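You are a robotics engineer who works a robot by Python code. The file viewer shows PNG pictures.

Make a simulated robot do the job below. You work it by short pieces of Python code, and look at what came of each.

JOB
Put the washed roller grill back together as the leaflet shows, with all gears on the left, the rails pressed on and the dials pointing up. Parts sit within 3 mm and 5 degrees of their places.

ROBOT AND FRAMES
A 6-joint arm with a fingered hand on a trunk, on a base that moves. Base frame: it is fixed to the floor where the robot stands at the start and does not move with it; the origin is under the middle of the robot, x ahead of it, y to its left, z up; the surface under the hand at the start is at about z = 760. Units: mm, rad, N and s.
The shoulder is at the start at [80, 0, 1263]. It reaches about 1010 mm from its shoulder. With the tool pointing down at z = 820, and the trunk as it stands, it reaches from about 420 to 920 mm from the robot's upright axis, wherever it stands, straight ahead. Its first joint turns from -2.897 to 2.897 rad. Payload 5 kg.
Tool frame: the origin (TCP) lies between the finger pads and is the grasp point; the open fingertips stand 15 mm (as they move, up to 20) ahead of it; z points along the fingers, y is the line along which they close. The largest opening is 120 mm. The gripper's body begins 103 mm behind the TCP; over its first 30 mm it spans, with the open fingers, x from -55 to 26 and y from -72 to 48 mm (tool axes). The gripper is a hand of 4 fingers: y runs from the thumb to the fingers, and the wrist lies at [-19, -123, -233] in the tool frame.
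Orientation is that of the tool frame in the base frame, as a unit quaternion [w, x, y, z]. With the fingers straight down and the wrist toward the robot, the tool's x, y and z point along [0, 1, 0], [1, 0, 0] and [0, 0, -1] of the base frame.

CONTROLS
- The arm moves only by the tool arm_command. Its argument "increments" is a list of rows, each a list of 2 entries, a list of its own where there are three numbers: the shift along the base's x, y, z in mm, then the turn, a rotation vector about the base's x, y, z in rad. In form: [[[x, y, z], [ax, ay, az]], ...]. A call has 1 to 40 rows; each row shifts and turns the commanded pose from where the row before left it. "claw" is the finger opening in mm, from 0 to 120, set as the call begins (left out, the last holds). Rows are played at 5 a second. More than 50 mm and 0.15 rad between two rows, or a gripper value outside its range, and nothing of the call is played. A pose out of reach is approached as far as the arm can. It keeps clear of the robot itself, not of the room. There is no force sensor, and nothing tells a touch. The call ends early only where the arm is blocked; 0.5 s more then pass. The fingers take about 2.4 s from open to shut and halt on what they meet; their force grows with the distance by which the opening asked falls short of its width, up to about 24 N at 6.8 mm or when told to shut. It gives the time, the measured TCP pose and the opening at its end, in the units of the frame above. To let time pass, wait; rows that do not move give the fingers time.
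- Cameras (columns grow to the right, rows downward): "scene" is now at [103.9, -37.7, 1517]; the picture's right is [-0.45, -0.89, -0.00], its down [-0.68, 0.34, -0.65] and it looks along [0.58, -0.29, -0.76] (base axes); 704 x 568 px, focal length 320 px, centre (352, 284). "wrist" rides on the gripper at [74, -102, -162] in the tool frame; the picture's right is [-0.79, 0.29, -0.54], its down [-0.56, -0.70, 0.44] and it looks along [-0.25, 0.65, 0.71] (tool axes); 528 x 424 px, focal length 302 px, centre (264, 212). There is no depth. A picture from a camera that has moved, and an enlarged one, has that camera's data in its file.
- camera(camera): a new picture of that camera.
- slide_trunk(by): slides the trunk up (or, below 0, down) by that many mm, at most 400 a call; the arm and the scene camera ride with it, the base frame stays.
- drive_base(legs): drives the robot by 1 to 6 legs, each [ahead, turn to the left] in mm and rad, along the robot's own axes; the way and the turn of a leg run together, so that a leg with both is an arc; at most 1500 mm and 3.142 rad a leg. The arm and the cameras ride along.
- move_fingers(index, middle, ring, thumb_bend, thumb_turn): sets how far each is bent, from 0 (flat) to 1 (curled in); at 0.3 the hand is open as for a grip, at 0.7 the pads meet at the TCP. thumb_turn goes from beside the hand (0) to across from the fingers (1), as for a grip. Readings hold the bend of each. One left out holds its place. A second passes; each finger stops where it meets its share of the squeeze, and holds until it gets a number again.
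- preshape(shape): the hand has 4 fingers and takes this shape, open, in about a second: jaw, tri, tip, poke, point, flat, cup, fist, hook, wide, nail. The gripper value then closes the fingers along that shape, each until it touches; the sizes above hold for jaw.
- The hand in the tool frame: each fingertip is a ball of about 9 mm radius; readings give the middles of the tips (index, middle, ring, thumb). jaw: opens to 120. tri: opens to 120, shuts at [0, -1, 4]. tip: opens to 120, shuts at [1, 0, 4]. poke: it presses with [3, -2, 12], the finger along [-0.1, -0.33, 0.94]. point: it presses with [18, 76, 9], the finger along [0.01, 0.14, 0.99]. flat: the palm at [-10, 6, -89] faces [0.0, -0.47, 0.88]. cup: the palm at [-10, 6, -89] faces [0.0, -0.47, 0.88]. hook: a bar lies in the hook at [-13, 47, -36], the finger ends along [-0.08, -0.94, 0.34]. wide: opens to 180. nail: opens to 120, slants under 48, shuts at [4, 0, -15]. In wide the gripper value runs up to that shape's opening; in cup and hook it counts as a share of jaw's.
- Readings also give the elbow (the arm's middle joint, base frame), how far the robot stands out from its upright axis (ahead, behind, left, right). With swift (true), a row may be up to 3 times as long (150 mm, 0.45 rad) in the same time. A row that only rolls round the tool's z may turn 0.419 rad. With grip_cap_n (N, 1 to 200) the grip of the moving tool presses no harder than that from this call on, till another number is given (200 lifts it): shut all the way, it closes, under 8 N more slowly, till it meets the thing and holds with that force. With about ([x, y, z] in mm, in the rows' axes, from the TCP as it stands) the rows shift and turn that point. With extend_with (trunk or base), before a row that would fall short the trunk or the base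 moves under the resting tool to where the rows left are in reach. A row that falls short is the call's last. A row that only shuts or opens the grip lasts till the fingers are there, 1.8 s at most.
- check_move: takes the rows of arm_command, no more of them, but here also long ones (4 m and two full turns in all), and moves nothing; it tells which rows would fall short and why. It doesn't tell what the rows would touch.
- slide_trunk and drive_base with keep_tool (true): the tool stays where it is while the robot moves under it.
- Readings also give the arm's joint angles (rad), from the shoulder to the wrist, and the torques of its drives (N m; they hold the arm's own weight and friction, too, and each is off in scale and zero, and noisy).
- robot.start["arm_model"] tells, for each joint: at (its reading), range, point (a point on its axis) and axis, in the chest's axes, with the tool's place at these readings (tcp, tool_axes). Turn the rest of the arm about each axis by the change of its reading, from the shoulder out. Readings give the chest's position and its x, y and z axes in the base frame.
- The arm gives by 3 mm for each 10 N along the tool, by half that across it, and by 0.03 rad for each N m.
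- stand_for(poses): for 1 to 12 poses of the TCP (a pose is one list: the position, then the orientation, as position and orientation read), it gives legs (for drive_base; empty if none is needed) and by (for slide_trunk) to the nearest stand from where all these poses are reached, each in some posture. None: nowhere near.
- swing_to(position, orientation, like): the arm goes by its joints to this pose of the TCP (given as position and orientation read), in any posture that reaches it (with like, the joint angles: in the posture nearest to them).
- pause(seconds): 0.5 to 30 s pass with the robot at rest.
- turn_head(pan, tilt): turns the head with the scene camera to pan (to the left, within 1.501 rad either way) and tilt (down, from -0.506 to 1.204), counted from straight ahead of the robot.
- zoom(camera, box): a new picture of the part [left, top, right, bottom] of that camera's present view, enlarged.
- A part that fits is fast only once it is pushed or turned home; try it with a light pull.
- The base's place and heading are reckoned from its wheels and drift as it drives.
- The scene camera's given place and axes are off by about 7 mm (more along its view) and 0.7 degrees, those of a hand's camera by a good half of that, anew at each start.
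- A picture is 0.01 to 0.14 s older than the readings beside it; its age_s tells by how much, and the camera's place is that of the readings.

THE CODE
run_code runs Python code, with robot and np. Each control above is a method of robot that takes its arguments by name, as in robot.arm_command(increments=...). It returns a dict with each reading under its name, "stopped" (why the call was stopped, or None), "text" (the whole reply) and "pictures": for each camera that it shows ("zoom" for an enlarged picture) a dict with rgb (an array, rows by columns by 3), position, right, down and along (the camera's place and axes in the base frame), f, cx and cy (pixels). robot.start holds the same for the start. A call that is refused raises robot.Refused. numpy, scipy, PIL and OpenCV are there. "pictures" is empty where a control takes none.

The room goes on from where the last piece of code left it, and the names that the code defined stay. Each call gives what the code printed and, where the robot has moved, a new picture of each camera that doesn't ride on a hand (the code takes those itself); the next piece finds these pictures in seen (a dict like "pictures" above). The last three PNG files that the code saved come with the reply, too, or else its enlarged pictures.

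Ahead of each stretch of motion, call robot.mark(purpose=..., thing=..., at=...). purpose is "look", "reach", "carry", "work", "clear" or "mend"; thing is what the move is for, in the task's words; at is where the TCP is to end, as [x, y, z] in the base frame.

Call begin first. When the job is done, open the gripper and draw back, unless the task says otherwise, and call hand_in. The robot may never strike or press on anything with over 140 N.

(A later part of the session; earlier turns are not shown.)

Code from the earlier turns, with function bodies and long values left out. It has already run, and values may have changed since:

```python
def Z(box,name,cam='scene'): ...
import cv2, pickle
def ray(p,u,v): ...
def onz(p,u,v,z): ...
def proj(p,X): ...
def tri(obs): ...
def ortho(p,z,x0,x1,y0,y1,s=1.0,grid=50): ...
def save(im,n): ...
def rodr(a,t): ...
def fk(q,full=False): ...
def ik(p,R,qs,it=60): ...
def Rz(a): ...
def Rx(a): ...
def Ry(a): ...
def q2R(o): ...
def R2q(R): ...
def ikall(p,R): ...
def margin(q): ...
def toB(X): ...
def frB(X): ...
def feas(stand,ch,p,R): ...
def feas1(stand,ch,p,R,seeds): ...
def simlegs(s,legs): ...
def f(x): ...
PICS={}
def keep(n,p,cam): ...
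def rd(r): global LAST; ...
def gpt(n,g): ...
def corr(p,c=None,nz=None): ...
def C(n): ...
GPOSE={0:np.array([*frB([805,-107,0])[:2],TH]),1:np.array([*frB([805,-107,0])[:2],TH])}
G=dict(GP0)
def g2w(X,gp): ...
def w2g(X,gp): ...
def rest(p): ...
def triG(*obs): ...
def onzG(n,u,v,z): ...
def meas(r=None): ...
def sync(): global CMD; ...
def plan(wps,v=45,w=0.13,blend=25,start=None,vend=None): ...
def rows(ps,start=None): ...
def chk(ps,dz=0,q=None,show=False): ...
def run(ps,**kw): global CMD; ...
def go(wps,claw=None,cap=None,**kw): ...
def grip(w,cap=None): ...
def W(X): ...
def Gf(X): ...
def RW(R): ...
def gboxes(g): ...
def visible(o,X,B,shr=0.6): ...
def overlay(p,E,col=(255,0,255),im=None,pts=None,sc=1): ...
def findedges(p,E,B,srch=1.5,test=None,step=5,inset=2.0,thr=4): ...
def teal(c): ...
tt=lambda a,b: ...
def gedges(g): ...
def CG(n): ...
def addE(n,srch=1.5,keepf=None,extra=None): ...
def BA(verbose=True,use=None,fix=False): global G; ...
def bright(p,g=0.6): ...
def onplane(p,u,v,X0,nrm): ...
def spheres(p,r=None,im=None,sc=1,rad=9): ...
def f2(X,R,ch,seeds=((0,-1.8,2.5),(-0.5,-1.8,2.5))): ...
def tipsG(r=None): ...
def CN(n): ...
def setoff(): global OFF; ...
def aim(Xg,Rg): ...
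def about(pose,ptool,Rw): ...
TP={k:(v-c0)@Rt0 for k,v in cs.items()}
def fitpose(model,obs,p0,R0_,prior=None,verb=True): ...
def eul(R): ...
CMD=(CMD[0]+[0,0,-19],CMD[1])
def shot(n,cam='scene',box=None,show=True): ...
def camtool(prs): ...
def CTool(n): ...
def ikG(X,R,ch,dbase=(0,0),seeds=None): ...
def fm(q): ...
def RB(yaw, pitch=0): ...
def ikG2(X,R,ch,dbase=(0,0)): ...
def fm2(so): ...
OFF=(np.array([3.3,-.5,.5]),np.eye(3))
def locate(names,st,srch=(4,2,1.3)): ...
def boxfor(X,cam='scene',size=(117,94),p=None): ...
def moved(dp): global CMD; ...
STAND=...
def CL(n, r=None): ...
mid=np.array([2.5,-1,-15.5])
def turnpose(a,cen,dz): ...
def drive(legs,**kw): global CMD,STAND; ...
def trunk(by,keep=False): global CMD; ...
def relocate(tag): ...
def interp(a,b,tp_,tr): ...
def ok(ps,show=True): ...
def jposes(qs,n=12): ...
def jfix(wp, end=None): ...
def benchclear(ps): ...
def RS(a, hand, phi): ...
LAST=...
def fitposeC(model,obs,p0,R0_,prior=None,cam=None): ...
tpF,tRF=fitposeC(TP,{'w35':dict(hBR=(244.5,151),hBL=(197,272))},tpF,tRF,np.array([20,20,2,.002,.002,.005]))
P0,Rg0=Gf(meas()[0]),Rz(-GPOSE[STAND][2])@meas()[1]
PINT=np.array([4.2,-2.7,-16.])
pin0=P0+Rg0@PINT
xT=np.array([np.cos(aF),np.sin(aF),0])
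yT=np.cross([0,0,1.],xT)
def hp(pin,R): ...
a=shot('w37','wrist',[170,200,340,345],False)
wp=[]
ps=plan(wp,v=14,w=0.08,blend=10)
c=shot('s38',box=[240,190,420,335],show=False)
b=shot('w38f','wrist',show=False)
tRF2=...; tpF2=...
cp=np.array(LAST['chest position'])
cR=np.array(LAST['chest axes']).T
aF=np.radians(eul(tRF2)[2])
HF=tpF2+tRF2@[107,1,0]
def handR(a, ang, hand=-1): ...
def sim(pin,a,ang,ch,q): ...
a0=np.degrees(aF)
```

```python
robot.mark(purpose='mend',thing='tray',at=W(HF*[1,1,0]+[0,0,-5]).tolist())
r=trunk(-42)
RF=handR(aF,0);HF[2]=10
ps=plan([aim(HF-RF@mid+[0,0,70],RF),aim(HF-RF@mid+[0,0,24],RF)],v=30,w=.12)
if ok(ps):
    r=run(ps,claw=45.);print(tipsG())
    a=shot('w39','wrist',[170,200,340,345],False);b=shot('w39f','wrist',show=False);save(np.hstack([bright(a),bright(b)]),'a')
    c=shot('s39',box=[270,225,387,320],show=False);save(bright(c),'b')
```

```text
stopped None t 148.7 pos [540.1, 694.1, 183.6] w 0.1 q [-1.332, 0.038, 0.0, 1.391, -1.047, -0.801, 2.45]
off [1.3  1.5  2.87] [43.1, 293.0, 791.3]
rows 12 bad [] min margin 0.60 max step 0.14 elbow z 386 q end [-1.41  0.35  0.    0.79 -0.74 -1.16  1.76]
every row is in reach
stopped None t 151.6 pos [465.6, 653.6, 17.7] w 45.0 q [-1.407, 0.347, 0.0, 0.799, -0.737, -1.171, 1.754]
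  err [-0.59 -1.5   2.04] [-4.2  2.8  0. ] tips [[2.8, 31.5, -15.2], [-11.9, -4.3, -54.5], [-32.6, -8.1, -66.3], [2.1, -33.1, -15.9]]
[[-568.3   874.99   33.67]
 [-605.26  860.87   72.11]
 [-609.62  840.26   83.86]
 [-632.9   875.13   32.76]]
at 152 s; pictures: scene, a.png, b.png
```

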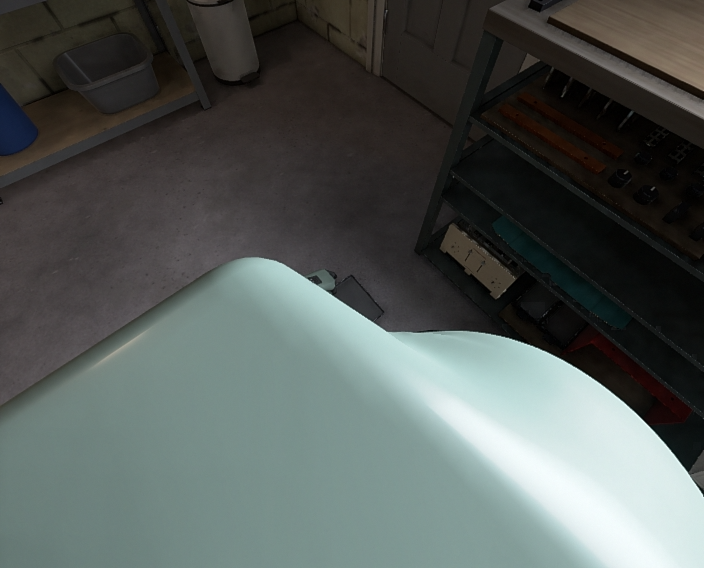

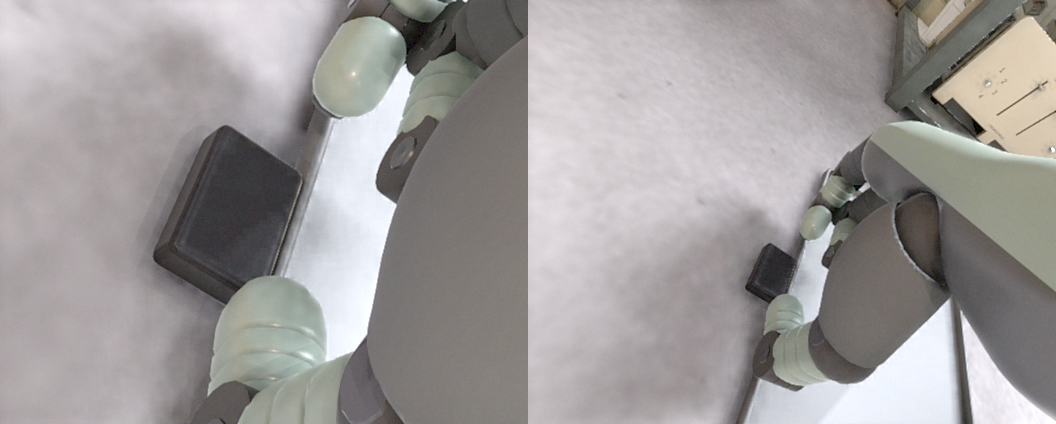

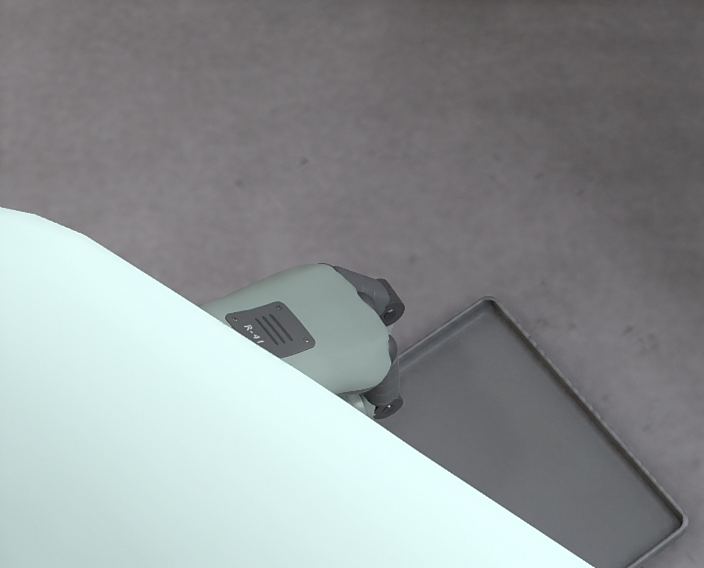

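```python
setoff()
for zz in(-18,-16,-14,-12):
    A=onz(CTool('w36'),295.5,104,zz);B=onz(CTool('w36'),250.5,231.5,zz);Cn=onz(CTool('w36'),376,157,zz);D=onz(CTool('w36'),342,294,zz);print(zz,A,B,Cn,D)
tpF3,tRF3=fitposeC(TP,{'w39':dict(hBR=(224,125),hBL=(173,243)),'w39f':dict(BR=(299,172))},tpF2*[1,1,0]+[0,0,7.8],tRF2,np.array([20,20,1,.002,.002,.05]));print(tpF3,eul(tRF3))
aF=np.radians(eul(tRF3)[2]);RF=handR(aF,0);HF=tpF3+tRF3@[106.8,1,0];HF[2]=8.3;print(HF)
r=go([aim(HF-RF@mid,RF)],v=8);print(tipsG(),r['joint torques'])
r=run([CMD]*5,claw=0.,grip_cap_n=200);print(tipsG(),r['joint torques'])
a=shot('w40','wrist',[170,200,340,345],False);save(cv2.resize(bright(a),None,fx=2,fy=2),'a')
```

```text
-18 [ 15.04  14.34 -18.  ] [ 14.58 -18.05 -18.  ] [ -7.64  14.68 -18.  ] [ -8.53 -19.16 -18.  ]
-16 [ 14.23  15.95 -16.  ] [ 13.77 -16.9  -16.  ] [ -8.76  16.29 -16.  ] [ -9.67 -18.03 -16.  ]
-14 [ 13.43  17.55 -14.  ] [ 12.95 -15.75 -14.  ] [ -9.88  17.9  -14.  ] [-10.8  -16.89 -14.  ]
-12 [ 12.62  19.16 -12.  ] [ 12.14 -14.6  -12.  ] [-11.   19.5 -12. ] [-11.94 -15.75 -12.  ]
   w39 [[-0.4, 0.3], [-0.0, 0.2]]
   w39f [[2.7, -2.5]]
   sd [1.22 0.51 0.91 0.11 0.11 0.46]
[-598.44  772.11    6.55] [ 0.14  0.12 88.32]
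[-596.3  878.9    8.3]
rows 6 bad [] min margin 0.47 max step 0.07 elbow z 424 q end [-1.4   0.46  0.    0.51 -0.8  -1.04  1.91]
stopped None t 153.1 pos [471.9, 659.0, -5.6] w 45.4 q [-1.4, 0.459, 0.0, 0.525, -0.791, -1.054, 1.894]
  err [0.2  1.88 3.61] [ 1.9  0.5 -2.3] tips [[2.8, 31.5, -15.2], [-11.9, -4.3, -54.5], [-32.6, -8.1, -66.3], [2.0, -33.1, -16.9]]
[[-564.24  881.51   10.44]
 [-601.51  867.73   48.69]
 [-606.27  847.1    60.25]
 [-628.85  882.76   10.44]] [-0.3, 15.03, -1.08, 5.14, -1.23, -0.11, -0.05]
stopped None t 154.6 pos [471.8, 659.2, -6.0] w 29.9 q [-1.401, 0.459, 0.0, 0.524, -0.792, -1.052, 1.897]
  err [0.1  2.08 3.21] [1.8 0.5 0.5] tips [[3.4, 22.1, -15.1], [-11.0, -3.5, -58.9], [-33.3, -8.3, -69.5], [2.5, -27.4, -16.7]]
[[-573.78  882.62    9.69]
 [-600.93  868.72   52.72]
 [-606.65  846.51   63.04]
 [-623.31  883.16    9.99]] [1.07, 15.07, -0.89, 6.24, -1.43, -0.38, -0.03]
at 155 s; pictures: scene, a.png
```

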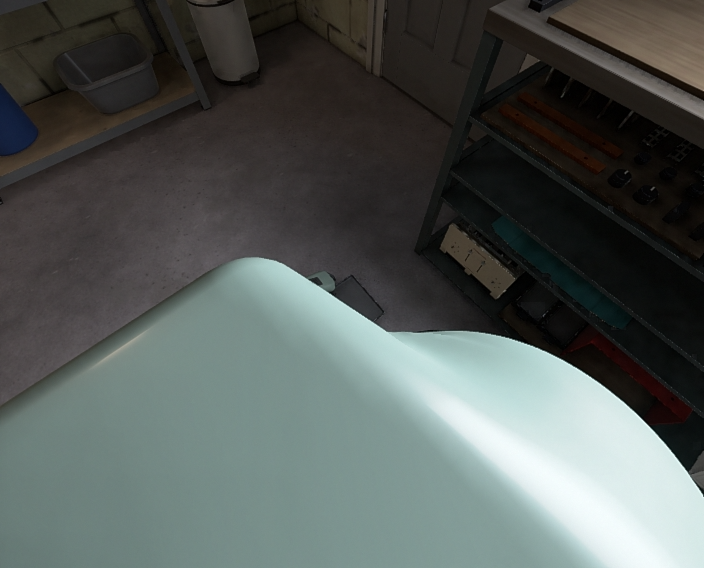

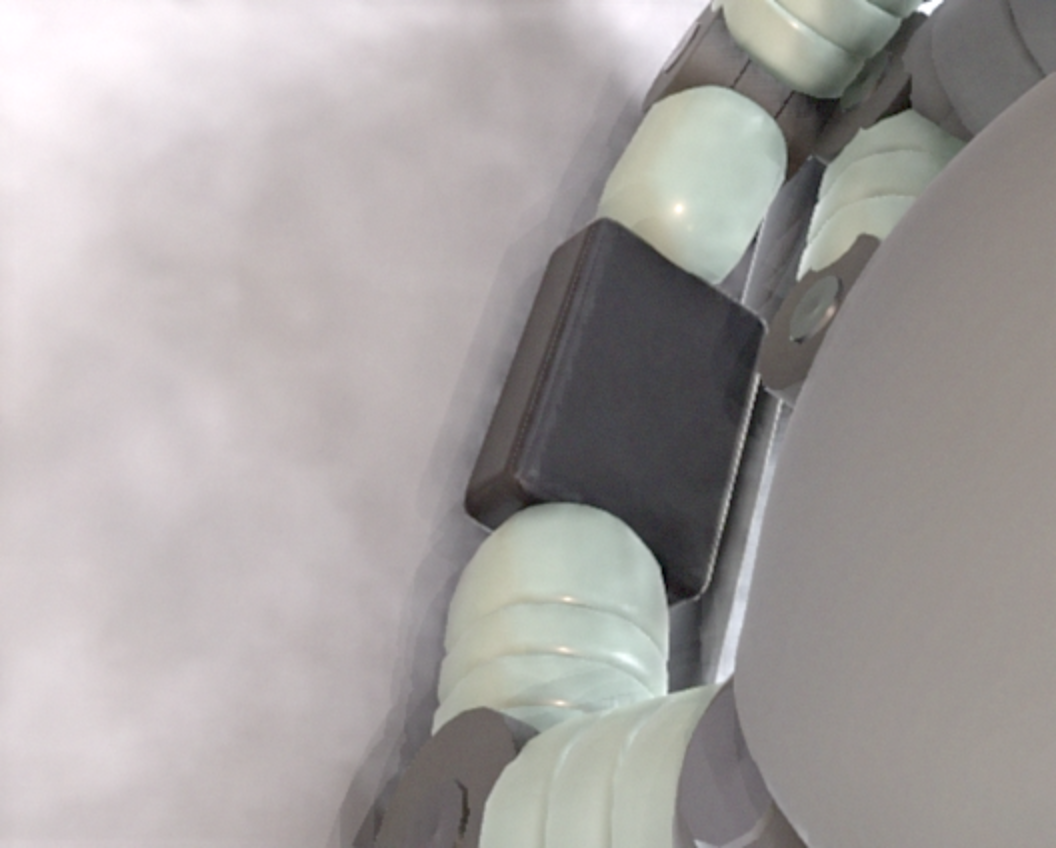

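```python
OFF=(OFF[0]+[0,0,0],OFF[1]);pin0=Gf(meas()[0]+meas()[1]@PINT);a0=aF
def liftpose(th):
    t=np.radians(th);s=th/90
    pin=pin0*[1,1,0]+[0,45*s*s,10*np.cos(t)+203*np.sin(t)+5*np.sin(t)**2*0]
    R=handR(a0+np.radians(40)*max(0,(s-.25)/.75)**1.3,t*(0.95));return hp(pin,R)
ps=plan([liftpose(t) for t in np.linspace(0,35,8)[1:]],v=10,w=0.06,blend=6)
ps2=plan([liftpose(t) for t in np.linspace(35,90,12)[1:]],v=10,w=0.07,blend=6,start=ps[-1])
if ok(ps+ps2):
    r=run(ps);print(tipsG(),r['joint torques'])
    a=shot('w41','wrist',[170,200,340,345],False);save(np.hstack([bright(PICS['w40']),bright(a)]),'a')
    c=shot('s41',box=[250,200,410,329],show=False);save(bright(c),'b')
```

```text
rows 32 bad [] min margin 0.54 max step 0.64 elbow z 382 q end [-0.88  0.14  0.    0.92  2.08 -0.77 -0.75]
would fall short: row 19, 20, 21, 22, 23, 24, 25, 26, 27, 28, 29, 30 (row 19: the arm would meet the robot's body; short by 4.0 mm and 0.035 rad; the last pose is in reach with the trunk moved by 50.0 mm; with extend_with the robot looks for a place from which the rows are in reach)
at 155 s; pictures: scene
```

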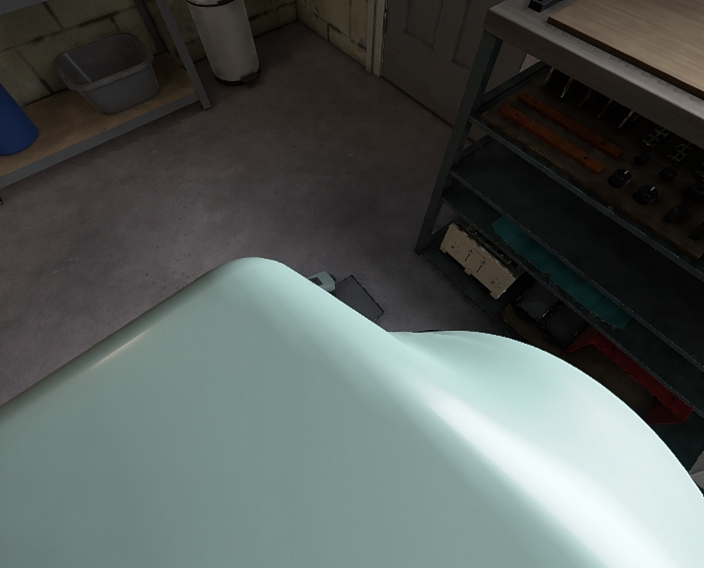

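```python
def mk(out,ox,yaw,pw):
    def lp(th):
        t=np.radians(th);s=th/90
        pin=pin0*[1,1,0]+[ox*s,out*s**1.2,10*np.cos(t)+203*np.sin(t)]
        return hp(pin,handR(a0+np.radians(yaw)*s**pw,t*0.95))
    return lp
for prm in((130,0,40,1),(130,0,60,1),(150,40,55,.8),(170,0,0,1),(170,0,-25,1),(120,60,70,1)):
    lp=mk(*prm);ps=plan([lp(t) for t in np.linspace(0,90,19)[1:]],v=14,w=0.08,blend=6);print(prm);ok(ps)
```

```text
(130, 0, 40, 1)
rows 24 bad [] min margin 0.45 max step 0.48 elbow z 385 q end [-1.    0.41  0.    0.49  2.33 -0.78 -1.02]
would fall short: row 18, 19, 20, 21, 22, 23 (row 18: the arm would meet the robot's body; short by 10.0 mm and 0.087 rad; another posture of the arm reaches the last pose; with extend_with the robot looks for a place from which the rows are in reach)
(130, 0, 60, 1)
rows 26 bad [22, 23, 24, 25] min margin 0.14 max step 0.48 elbow z 386 q end [-0.89  0.63  0.    0.17  1.99 -1.11 -0.92]
would fall short: row 24, 25 (row 24: the arm is stretched; short by 5.0 mm and 0.052 rad; the last pose is in reach with the trunk moved by -50.0 mm; with extend_with the robot looks for a place from which the rows are in reach)
(150, 40, 55, 0.8)
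rows 25 bad [21, 22, 23, 24] min margin 0.46 max step 0.25 elbow z 388 q end [-0.87  0.47  0.    0.55  1.95 -0.95 -0.72]
would fall short: row 22, 23, 24 (row 22: the arm is stretched; short by 4.0 mm and 0.035 rad; no clear posture reaches the last pose from here; with extend_with the robot looks for a place from which the rows are in reach)
(170, 0, 0, 1)
rows 24 bad [18, 19, 20, 21, 22, 23] min margin 0.00 max step 0.21 elbow z 392 q end [-1.36  0.4   0.    0.54 -2.32 -0.75  3.  ]
would fall short: row 20, 21, 22, 23 (row 20: joint 6 at its end (1 is at the shoulder); short by 13.0 mm and 0.087 rad; another posture of the arm reaches the last pose; with extend_with the robot looks for a place from which the rows are in reach)
(170, 0, -25, 1)
rows 24 bad [17, 18, 19, 20, 21, 22, 23] min margin 0.00 max step 0.37 elbow z 400 q end [-1.56  0.52  0.    0.5  -1.79 -1.2   2.97]
would fall short: row 18, 19, 20, 21, 22, 23 (row 18: joint 6 at its end (1 is at the shoulder); short by 3.0 mm and 0.035 rad; no clear posture reaches the last pose from here; it does with the tool turned by [-0.227, 0.297, 0.367] rad about the base axes; with extend_with the robot looks for a place from which the rows are in reach)
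(120, 60, 70, 1)
rows 27 bad [21, 22, 23, 24, 25, 26] min margin 0.00 max step 0.54 elbow z 387 q end [-0.77  0.76  0.    0.03  1.76 -1.29 -0.86]
would fall short: row 23, 24, 25, 26 (row 23: the arm is stretched; short by 5.0 mm and 0.07 rad; no clear posture reaches the last pose from here; with extend_with the robot looks for a place from which the rows are in reach)
at 155 s; pictures: scene
```

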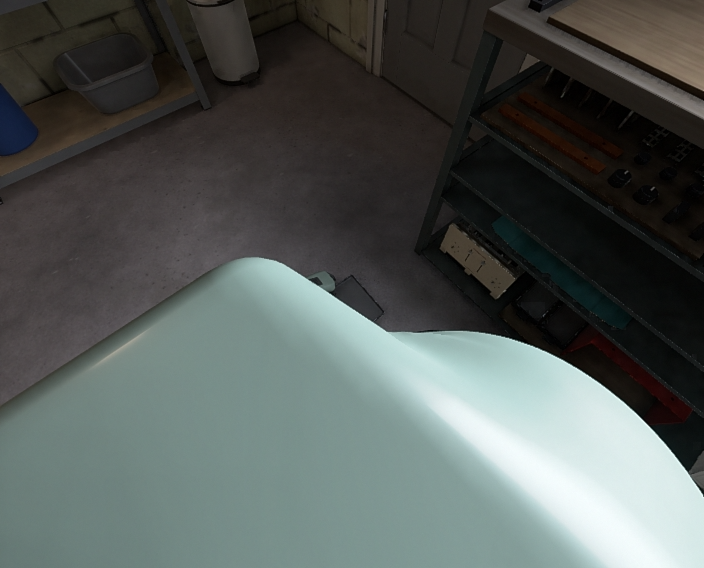

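```python
def mk(out,ox,yaw,pw):
    def lp(th):
        t=np.radians(min(th,90));s=th/90
        pin=pin0*[1,1,0]+[ox*s,out*s**1.2,10*np.cos(t)+203*np.sin(t)+75*max(0,(th-62)/28)**1.5]
        return hp(pin,handR(a0+np.radians(yaw)*s**pw,t*0.94))
    return lp
lp=mk(135,40,55,.8);ps=plan([lp(t) for t in np.linspace(0,90,19)[1:]],v=14,w=0.08,blend=6)
if ok(ps):
    ps=plan([lp(t) for t in np.linspace(0,40,9)[1:]],v=10,w=0.06,blend=6)
    r=run(ps);print(tipsG(),r['joint torques'])
    a=shot('w41','wrist',[170,200,340,345],False);save(np.hstack([bright(PICS['w40']),bright(a)]),'a')
    c=shot('s41',box=[250,200,410,329],show=False);save(bright(c),'b')
```

```text
rows 26 bad [] min margin 0.57 max step 0.25 elbow z 387 q end [-0.85  0.5   0.    0.63  1.8  -0.98 -0.55]
every row is in reach
stopped None t 158.4 pos [509.3, 713.5, 124.1] w 27.0 q [-1.101, 0.063, 0.0, 1.342, -0.009, -0.501, 0.897]
  err [ 1.65 -0.63  3.17] [-5.  -1.8  1.1] tips [[4.1, 23.2, -13.5], [-10.4, -2.2, -69.5], [-32.3, -4.9, -77.6], [2.4, -25.9, -15.7]]
[[-556.41  949.5   137.88]
 [-559.84  896.96  172.8 ]
 [-552.26  875.83  165.82]
 [-599.27  925.39  137.35]] [-1.15, 13.02, -0.87, 11.26, 0.01, 1.88, -0.18]
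at 158 s; pictures: scene, a.png, b.png
```

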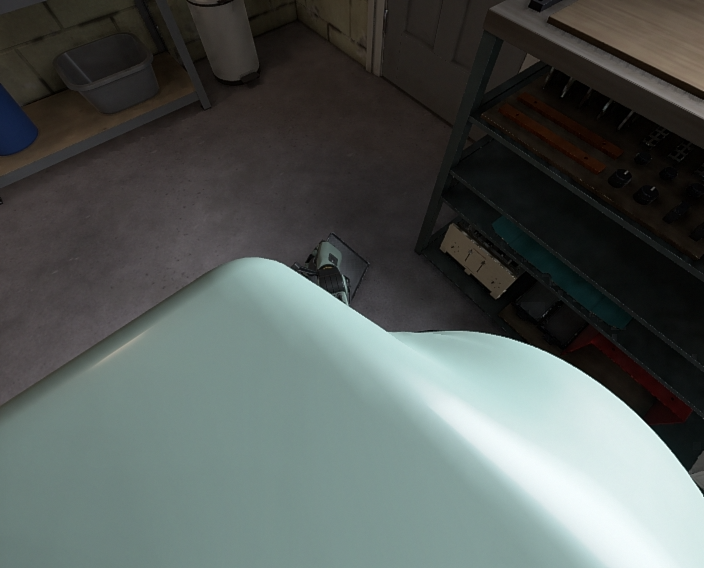

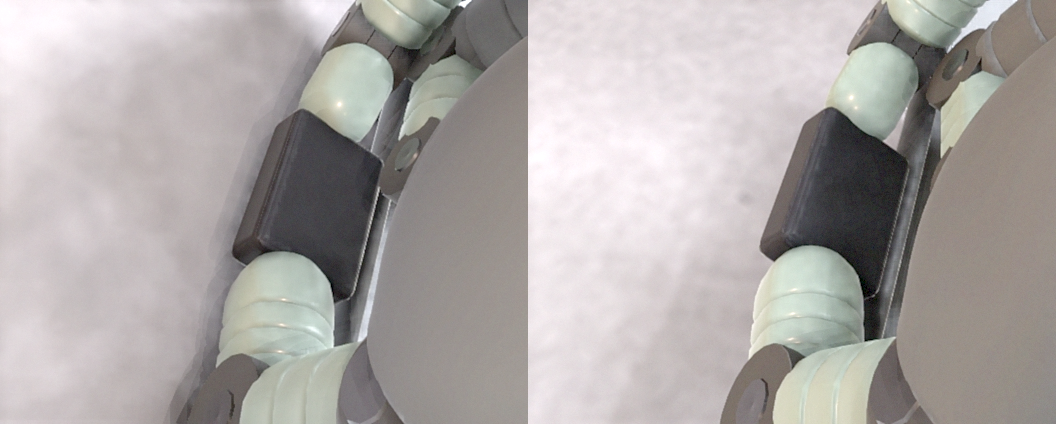

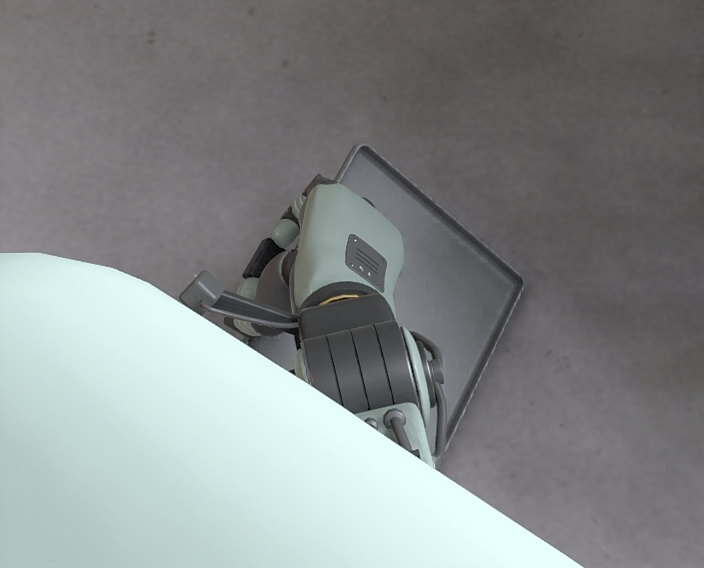

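```python
ps=plan([lp(t) for t in np.linspace(40,90,11)[1:]],v=11,w=0.06,blend=6)
if ok(ps):
    r=run(ps);print(tipsG(),r['joint torques'])
    a=shot('w42','wrist',[170,200,340,345],False);b=shot('w42f','wrist',show=False);save(np.hstack([bright(a),bright(b)]),'a')
    c=shot('s42',box=[250,170,410,299],show=False);save(bright(c),'b')
```

```text
rows 20 bad [] min margin 0.59 max step 0.18 elbow z 388 q end [-0.85  0.5   0.    0.63  1.8  -0.98 -0.55]
every row is in reach
stopped None t 162.8 pos [550.4, 794.0, 271.9] w 27.0 q [-0.85, 0.499, 0.0, 0.635, 1.791, -0.981, -0.545]
  err [1.08 0.79 1.62] [-0.1 -1.   3.2] tips [[4.1, 23.2, -13.5], [-10.4, -2.2, -69.5], [-32.3, -4.9, -77.6], [2.4, -25.9, -15.7]]
[[-543.77 1043.81  277.42]
 [-514.37  988.7   267.97]
 [-507.97  980.48  246.89]
 [-572.14 1003.68  275.54]] [-1.16, 22.11, -1.64, 9.42, 1.78, -1.25, -0.07]
at 163 s; pictures: scene, a.png, b.png
```

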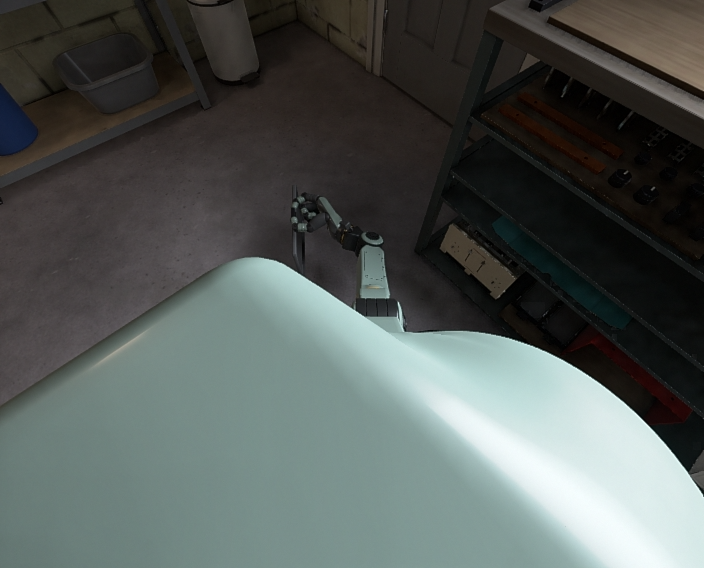

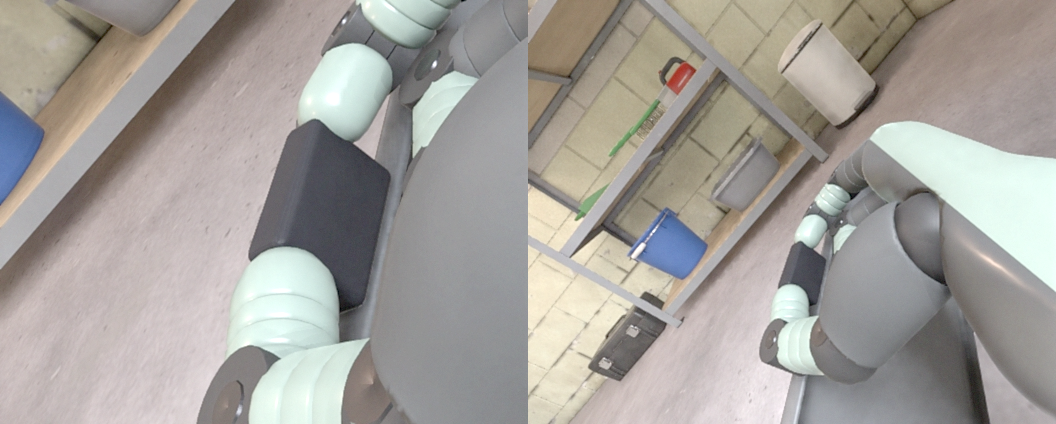

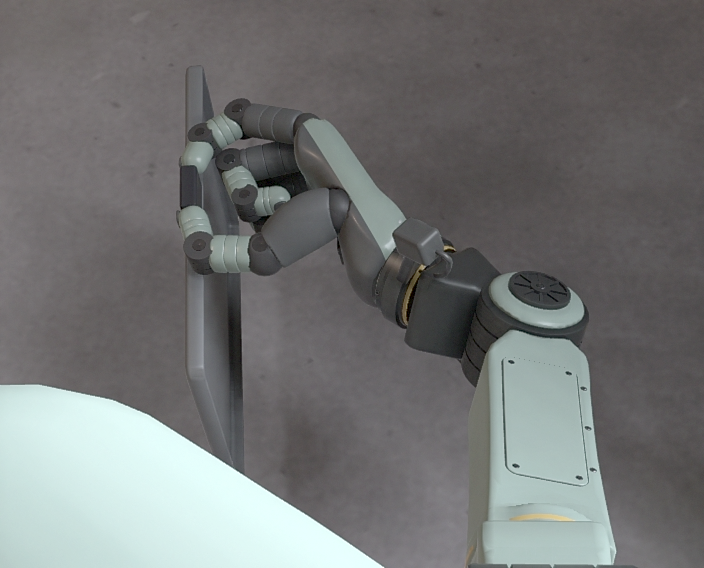

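```python
a=shot('w43a','wrist',[240,220,320,315],False)
r=robot.pause(seconds=1.5);rd(r);print(r['fingertips'],r['joint torques'])
b=shot('w43b','wrist',[240,220,320,315],False);save(np.hstack([bright(a),bright(b)]),'a')
def shift(a,b,box):
    x0,y0,x1,y1=box;A=cv2.cvtColor(a['rgb'],cv2.COLOR_RGB2GRAY).astype(np.float32);B=cv2.cvtColor(b['rgb'],cv2.COLOR_RGB2GRAY).astype(np.float32)
    m=cv2.matchTemplate(B,A[y0:y1,x0:x1],cv2.TM_CCOEFF_NORMED);_,v,_,l=cv2.minMaxLoc(m);return l[0]-x0,l[1]-y0,round(v,3)
c=shot('s43',box=[283,195,313,240],show=False);save(bright(c),'b')
```

```text
stopped None t 164.3 pos [550.3, 793.9, 271.7] w 27.0 q [-0.85, 0.499, 0.0, 0.635, 1.791, -0.981, -0.543]
[[4.1, 23.2, -13.5], [-10.4, -2.2, -69.5], [-32.3, -4.9, -77.6], [2.4, -25.9, -15.7]] [-0.87, 21.53, -1.57, 9.94, 1.94, -1.16, -0.06]
at 164 s; pictures: scene, a.png, b.png
```

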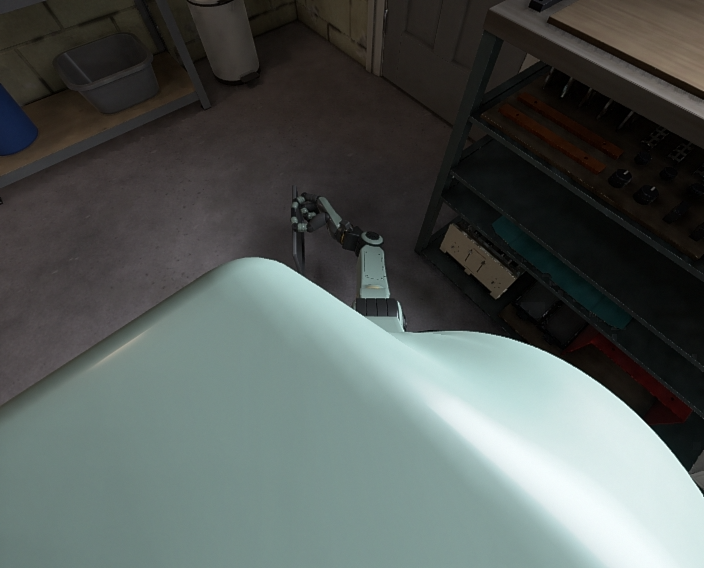

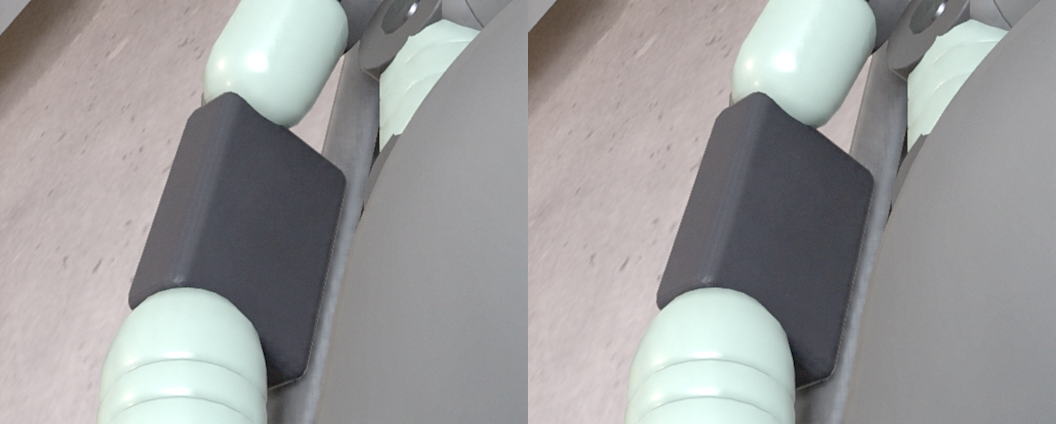

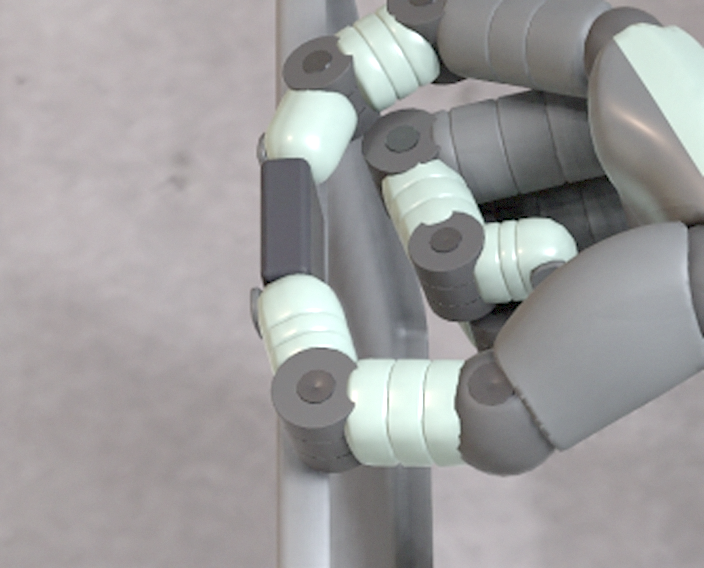

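```python
setoff();cp=np.array(LAST['chest position']);cR=np.array(LAST['chest axes']).T
pinH=Gf(meas()[0]+meas()[1]@PINT);print(pinH)
ZM=771.5;E=np.array([-112,415,0.])
def lay(th,a=np.radians(90)):
    t=np.radians(th);xT=np.array([np.cos(a),np.sin(a),0])
    pin=E+xT*(206*np.cos(t)-9*np.sin(t)+9+30*min(1,(90-th)/35))+[0,0,ZM+206*np.sin(t)+9.5*np.cos(t)]
    return pin,handR(a,np.radians(max(0,th-5.5*th/90)))
def drag(t):
    a=np.radians(90+102*t);c0_=lay(3)[0]*[1,1,0]-[0,110,0];c=c0_+(np.array([-154,505,0])-c0_)*t**1.5
    return c+110*np.array([np.cos(a),np.sin(a),0])+[0,0,ZM+9.5+10],handR(a,np.radians(2.5))
for ch in(1360,1400,1440):
    q=np.array(LAST['joint angles']);s=''
    seq=[(pinH*[1,1,0]+[0,0,pinH[2]+ch-cp[2]],handR(np.radians(143.3),np.radians(84.6))),(np.array([-450,930,1000.]),handR(np.radians(132),np.radians(84.6))),(np.array([-250,700,1005.]),handR(np.radians(112),np.radians(84.6))),(E+[0,0,1000],handR(np.radians(90),np.radians(84.6)))]+[lay(t) for t in(90,70,50,30,15,3)]+[drag(t) for t in(.25,.5,.75,1)]
    for pin,R in seq:
        q,e=ik(cR.T@(W(pin-R@PINT)-[cp[0],cp[1],ch]),cR.T@RW(R),q);s+='\n   %s %s %s'%(pin.round(0),'ok ' if e<1e-3 else 'BAD',q)
    print(ch,s)
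```

```text
[-557.84 1021.75  277.38]
1360 
   [-558. 1022.  846.] ok  [-0.85  0.5   0.    0.64  1.79 -0.98 -0.53]
   [-450.  930. 1000.] ok  [-0.62  0.28  0.    1.46  1.38 -1.01  0.18]
   [-250.  700. 1005.] ok  [-0.09  0.33  0.    1.4   1.42 -1.18  0.14]
   [-112.  415. 1000.] ok  [ 0.36  0.55  0.    1.03  1.49 -1.23 -0.03]
   [-112.  415.  978.] ok  [ 0.36  0.56  0.    0.94  1.52 -1.23 -0.1 ]
   [-112.  503.  968.] ok  [ 0.2   0.47  0.    1.27  1.11 -1.12  0.1 ]
   [-112.  580.  935.] ok  [ 0.    0.46  0.    1.37  0.68 -1.07  0.24]
   [-112.  628.  883.] ok  [-0.18  0.49  0.    1.31  0.28 -1.04  0.34]
   [-112.  651.  834.] ok  [-0.29  0.54  0.    1.16 -0.02 -0.99  0.41]
   [-112.  659.  792.] ok  [-0.37  0.6   0.    0.96 -0.26 -0.93  0.5 ]
   [-165.  643.  791.] ok  [-0.28  0.45  0.    1.22  0.14 -1.01 -0.16]
   [-212.  603.  791.] ok  [-0.15  0.39  0.    1.3   0.48 -1.22 -0.76]
   [-246.  546.  791.] ok  [-0.02  0.43  0.    1.24  0.65 -1.51 -1.26]
   [-262.  482.  791.] ok  [ 0.07  0.56  0.    1.03  0.65 -1.78 -1.73]
1400 
   [-558. 1022.  886.] ok  [-0.85  0.5   0.    0.64  1.79 -0.98 -0.53]
   [-450.  930. 1000.] ok  [-0.62  0.28  0.    1.34  1.45 -0.99  0.05]
   [-250.  700. 1005.] ok  [-0.09  0.33  0.    1.28  1.47 -1.16  0.01]
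   [-112.  415. 1000.] ok  [ 0.36  0.58  0.    0.86  1.54 -1.22 -0.17]
   [-112.  415.  978.] ok  [ 0.36  0.6   0.    0.75  1.57 -1.22 -0.27]
   [-112.  503.  968.] ok  [ 0.2   0.47  0.    1.15  1.16 -1.07 -0.02]
   [-112.  580.  935.] ok  [ 0.    0.45  0.    1.27  0.72 -0.99  0.16]
   [-112.  628.  883.] ok  [-0.18  0.48  0.    1.21  0.3  -0.93  0.3 ]
   [-112.  651.  834.] ok  [-0.29  0.54  0.    1.04 -0.02 -0.87  0.42]
   [-112.  659.  792.] ok  [-0.37  0.63  0.    0.79 -0.29 -0.8   0.56]
   [-165.  643.  791.] ok  [-0.28  0.46  0.    1.08  0.15 -0.88 -0.18]
   [-212.  603.  791.] ok  [-0.15  0.4   0.    1.18  0.51 -1.11 -0.82]
   [-246.  546.  791.] ok  [-0.02  0.44  0.    1.11  0.66 -1.41 -1.33]
   [-262.  482.  791.] ok  [ 0.07  0.58  0.    0.88  0.64 -1.67 -1.81]
1440 
   [-558. 1022.  926.] ok  [-0.85  0.5   0.    0.64  1.79 -0.98 -0.53]
   [-450.  930. 1000.] ok  [-0.62  0.29  0.    1.2   1.53 -0.98 -0.1 ]
   [-250.  700. 1005.] ok  [-0.09  0.35  0.    1.14  1.53 -1.15 -0.12]
   [-112.  415. 1000.] ok  [ 0.36  0.64  0.    0.63  1.6  -1.22 -0.36]
   [-112.  415.  978.] ok  [ 0.36  0.73  0.    0.38  1.66 -1.23 -0.53]
   [-112.  503.  968.] ok  [ 0.2   0.49  0.    1.01  1.23 -1.02 -0.16]
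   [-112.  580.  935.] ok  [ 0.    0.45  0.    1.15  0.78 -0.9   0.06]
   [-112.  628.  883.] ok  [-0.18  0.49  0.    1.08  0.33 -0.82  0.25]
   [-112.  651.  834.] ok  [-0.29  0.57  0.    0.87 -0.02 -0.73  0.42]
   [-112.  659.  792.] ok  [-0.37  0.71  0.    0.51 -0.37 -0.61  0.66]
   [-165.  643.  791.] ok  [-0.28  0.49  0.    0.91  0.18 -0.75 -0.21]
   [-212.  603.  791.] ok  [-0.15  0.42  0.    1.03  0.54 -1.   -0.89]
   [-246.  546.  791.] ok  [-0.02  0.47  0.    0.95  0.68 -1.31 -1.42]
   [-262.  482.  791.] ok  [ 0.07  0.64  0.    0.65  0.64 -1.53 -1.91]
at 164 s; pictures: none, as the robot has not moved
```

```python
robot.mark(purpose='mend',thing='tray',at=W(lay(3)[0]).tolist())
r=trunk(290);a=shot('w44','wrist',[240,220,320,315],False);print(shift(PICS['w43b'],a,(190,150,360,260)),r['width'])
if r['width']>25 and max(abs(v) for v in shift(PICS['w43b'],a,(190,150,360,260))[:2])<8:
    r=trunk(290)
b=shot('w45','wrist',[240,220,320,315],False);save(np.hstack([bright(a),bright(b)]),'a');print(r['width'],Gf(meas()[0]))
```

```text
stopped None t 168.4 pos [549.8, 792.8, 561.1] w 27.2 q [-0.85, 0.49, 0.0, 0.658, 1.78, -0.977, -0.524]
off [ 0.48 -0.41  0.82] [44.7, 294.0, 1076.8]
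(-4, -4, 0.935) 27.2
stopped None t 172.5 pos [550.3, 793.8, 851.1] w 27.3 q [-0.85, 0.494, 0.0, 0.649, 1.784, -0.979, -0.532]
off [0.98 0.59 0.82] [43.7, 293.0, 1368.2]
27.3 [-568.35 1033.38  851.1 ]
at 172 s; pictures: scene, a.png
```

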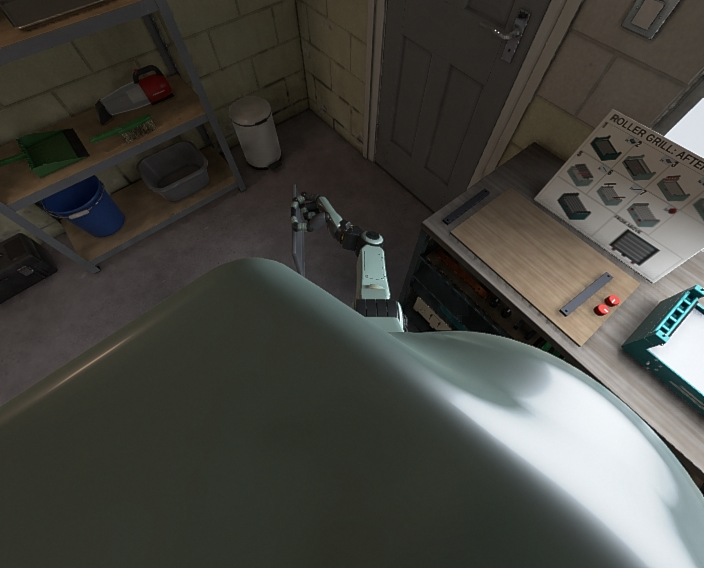

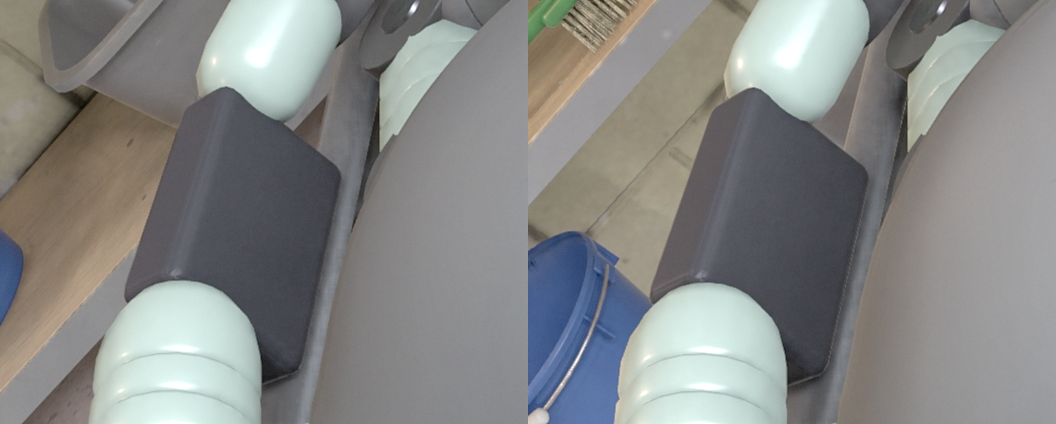

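```python
import inspect
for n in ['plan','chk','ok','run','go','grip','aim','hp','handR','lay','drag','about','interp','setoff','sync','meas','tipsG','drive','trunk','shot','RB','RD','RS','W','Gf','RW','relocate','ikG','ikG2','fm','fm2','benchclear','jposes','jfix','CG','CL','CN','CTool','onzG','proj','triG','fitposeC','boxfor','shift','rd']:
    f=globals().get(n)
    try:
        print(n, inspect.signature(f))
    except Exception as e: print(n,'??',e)
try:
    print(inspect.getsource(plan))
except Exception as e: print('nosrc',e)
print(STAND,GPOSE,G)
print(LAST.keys() if isinstance(LAST,dict) else LAST)
shot('w46','wrist'); shot('s46','scene')
```

```text
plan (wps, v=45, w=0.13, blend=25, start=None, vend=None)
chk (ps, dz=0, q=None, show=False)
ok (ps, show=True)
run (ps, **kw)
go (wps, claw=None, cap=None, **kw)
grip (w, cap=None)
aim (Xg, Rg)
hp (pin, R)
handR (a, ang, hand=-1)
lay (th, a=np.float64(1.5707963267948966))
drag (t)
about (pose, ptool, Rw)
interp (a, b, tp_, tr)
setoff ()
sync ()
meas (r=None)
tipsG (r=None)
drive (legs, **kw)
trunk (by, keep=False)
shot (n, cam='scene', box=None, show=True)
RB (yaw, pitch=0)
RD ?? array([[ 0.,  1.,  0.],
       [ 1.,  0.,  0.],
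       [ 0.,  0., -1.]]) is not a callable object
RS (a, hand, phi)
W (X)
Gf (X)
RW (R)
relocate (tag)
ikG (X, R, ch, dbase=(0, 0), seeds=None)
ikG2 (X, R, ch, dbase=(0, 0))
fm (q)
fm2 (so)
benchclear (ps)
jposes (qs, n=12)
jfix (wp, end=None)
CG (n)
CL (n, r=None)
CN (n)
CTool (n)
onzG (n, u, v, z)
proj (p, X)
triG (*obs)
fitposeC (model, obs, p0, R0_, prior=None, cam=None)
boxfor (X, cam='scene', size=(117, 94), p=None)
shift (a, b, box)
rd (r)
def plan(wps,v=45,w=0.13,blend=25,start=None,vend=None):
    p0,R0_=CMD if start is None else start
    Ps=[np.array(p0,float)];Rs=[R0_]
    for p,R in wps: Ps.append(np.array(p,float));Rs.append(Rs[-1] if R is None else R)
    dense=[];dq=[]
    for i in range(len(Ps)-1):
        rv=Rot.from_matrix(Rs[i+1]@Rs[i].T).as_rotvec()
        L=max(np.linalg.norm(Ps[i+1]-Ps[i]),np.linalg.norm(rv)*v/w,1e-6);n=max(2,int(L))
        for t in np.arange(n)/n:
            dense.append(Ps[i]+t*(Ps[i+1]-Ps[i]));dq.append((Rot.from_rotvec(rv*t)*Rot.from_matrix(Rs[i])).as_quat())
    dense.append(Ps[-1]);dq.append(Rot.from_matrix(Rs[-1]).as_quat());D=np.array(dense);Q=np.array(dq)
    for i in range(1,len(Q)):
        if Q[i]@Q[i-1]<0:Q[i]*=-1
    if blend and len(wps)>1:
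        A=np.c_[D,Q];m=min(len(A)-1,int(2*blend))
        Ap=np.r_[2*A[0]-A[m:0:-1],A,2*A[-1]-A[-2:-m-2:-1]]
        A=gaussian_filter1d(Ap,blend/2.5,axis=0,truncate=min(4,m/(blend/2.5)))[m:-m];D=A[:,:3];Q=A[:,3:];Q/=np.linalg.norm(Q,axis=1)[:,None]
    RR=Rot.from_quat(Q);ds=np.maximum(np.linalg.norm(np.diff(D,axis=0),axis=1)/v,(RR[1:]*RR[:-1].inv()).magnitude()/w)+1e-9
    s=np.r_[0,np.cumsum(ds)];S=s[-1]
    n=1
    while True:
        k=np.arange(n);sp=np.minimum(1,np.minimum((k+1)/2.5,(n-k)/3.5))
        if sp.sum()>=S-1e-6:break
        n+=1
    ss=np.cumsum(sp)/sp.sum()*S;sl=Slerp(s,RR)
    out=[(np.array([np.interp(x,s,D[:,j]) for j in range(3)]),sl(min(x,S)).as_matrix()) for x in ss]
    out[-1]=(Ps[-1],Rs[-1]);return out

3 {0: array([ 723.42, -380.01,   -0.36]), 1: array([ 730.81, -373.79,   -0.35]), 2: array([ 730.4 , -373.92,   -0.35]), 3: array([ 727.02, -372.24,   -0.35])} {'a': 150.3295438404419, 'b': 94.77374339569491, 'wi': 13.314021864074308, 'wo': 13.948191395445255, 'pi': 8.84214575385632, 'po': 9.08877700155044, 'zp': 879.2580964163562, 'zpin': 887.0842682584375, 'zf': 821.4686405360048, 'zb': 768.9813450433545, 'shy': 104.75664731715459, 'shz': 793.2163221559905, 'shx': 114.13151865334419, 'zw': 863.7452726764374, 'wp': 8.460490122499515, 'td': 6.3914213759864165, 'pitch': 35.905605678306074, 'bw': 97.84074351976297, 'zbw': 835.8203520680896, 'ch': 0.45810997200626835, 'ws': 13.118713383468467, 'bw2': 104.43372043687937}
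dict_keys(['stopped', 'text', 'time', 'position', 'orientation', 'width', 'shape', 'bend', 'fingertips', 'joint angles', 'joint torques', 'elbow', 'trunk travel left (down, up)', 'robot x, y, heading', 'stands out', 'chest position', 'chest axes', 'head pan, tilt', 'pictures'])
at 172 s; pictures: w46.png, s46.png
```

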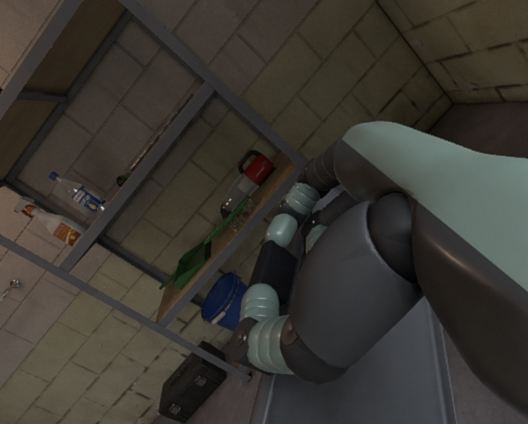

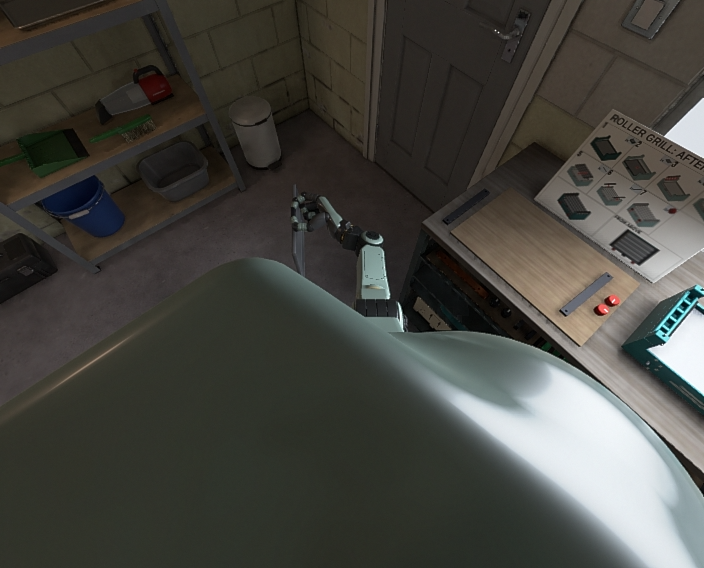

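```python
cp=np.array(LAST['chest position']);cR=np.array(LAST['chest axes']).T
P_,R_=meas();print(Gf(P_+R_@PINT),E)
rad=np.radians
wp=[hp(np.array([-530,1000,960.]),handR(rad(141),rad(84.6))),hp(np.array([-450,930,1003.]),handR(rad(132),rad(84.6))),hp(np.array([-250,700,1005.]),handR(rad(112),rad(84.6))),hp(np.array([E[0],E[1]+0,1000.]),handR(rad(90),rad(84.5)))]
ps=plan(wp,v=26,w=0.06,blend=40);print(len(ps));print(ok(ps))
ps2=plan([hp(*lay(t)) for t in (90,80,70,60,50,40,30,20,10,3)],v=14,w=0.07,blend=8,start=ps[-1]);q,b=chk(ps);q,b=chk(ps2,q=q)
ps3=plan([hp(*drag(t)) for t in np.linspace(0,1,11)],v=14,w=0.08,blend=8,start=ps2[-1]);q,b=chk(ps3,q=q)
print(lay(90)[0],lay(3)[0],drag(0)[0],drag(1)[0])
robot.mark(purpose='mend',thing='tray (look back at the bench)',at=LAST['position'])
r=robot.turn_head(pan=0.0,tilt=0.85);rd(r)
```

```text
[-557.8  1021.66  856.78] [-112.  415.    0.]
35
rows 35 bad [] min margin 0.71 max step 0.13 elbow z 983 q end [ 0.36  0.55  0.    1.    1.5  -1.23 -0.05]
every row is in reach
True
rows 35 bad [] min margin 0.71 max step 0.13 elbow z 983 q end [ 0.36  0.55  0.    1.    1.5  -1.23 -0.05]
rows 28 bad [] min margin 0.78 max step 0.08 elbow z 1019 q end [-0.37  0.6   0.    0.94 -0.26 -0.91  0.51]
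rows 25 bad [] min margin 0.25 max step 0.12 elbow z 1006 q end [ 0.08  0.56  0.    1.01  0.65 -1.76 -1.75]
[-112.   415.   977.5] [-112.    659.25  791.77] [-112.    659.25  791.  ] [-261.6   482.13  791.  ]
stopped None t 174.1 pos [550.3, 793.8, 851.4] w 27.3 q [-0.85, 0.494, 0.0, 0.651, 1.784, -0.979, -0.531]
at 174 s; pictures: scene
```

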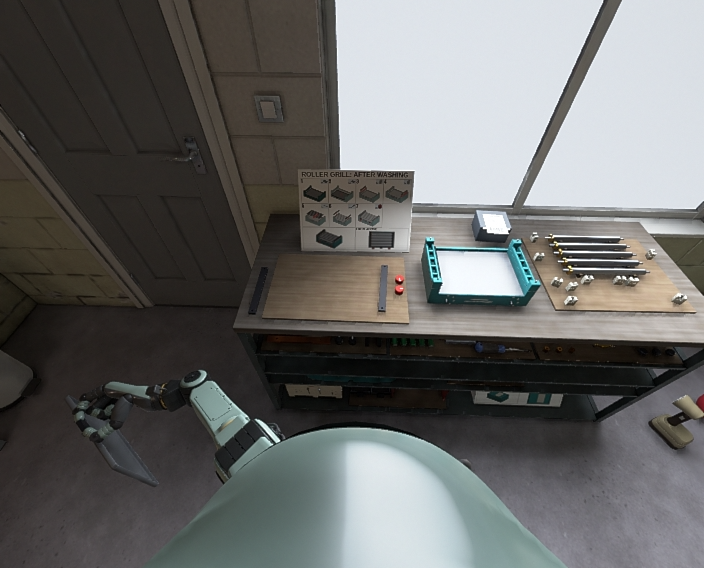

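```python
robot.mark(purpose='mend',thing='tray (carry it back from the floor to the mat)',at=ps[-1][0].tolist())
r=run(ps)
shot('w47','wrist',show=False);print(shift(PICS['w45'],PICS['w46'],(190,150,360,260)) if 0 else '', LAST['width'])
P_,R_=meas();print(Gf(P_+R_@PINT))
shot('z47','scene',box=boxfor([-112,415,880],size=(200,160)))
shot('z47b','wrist',box=[240,220,320,315]);
```

```text
stopped None t 181.5 pos [771.9, 70.6, 994.5] w 27.0 q [0.363, 0.543, 0.0, 1.014, 1.497, -1.225, -0.045]
  err [-0.54  1.86  1.02] [-0.4 -0.5 -3.4] tips [[3.5, 22.2, -13.4], [-10.4, -2.2, -69.5], [-32.3, -4.9, -77.6], [2.4, -25.9, -16.7]]
 27.0
[-113.94  415.66 1000.15]
at 181 s; pictures: scene, z47.png, z47b.png
```

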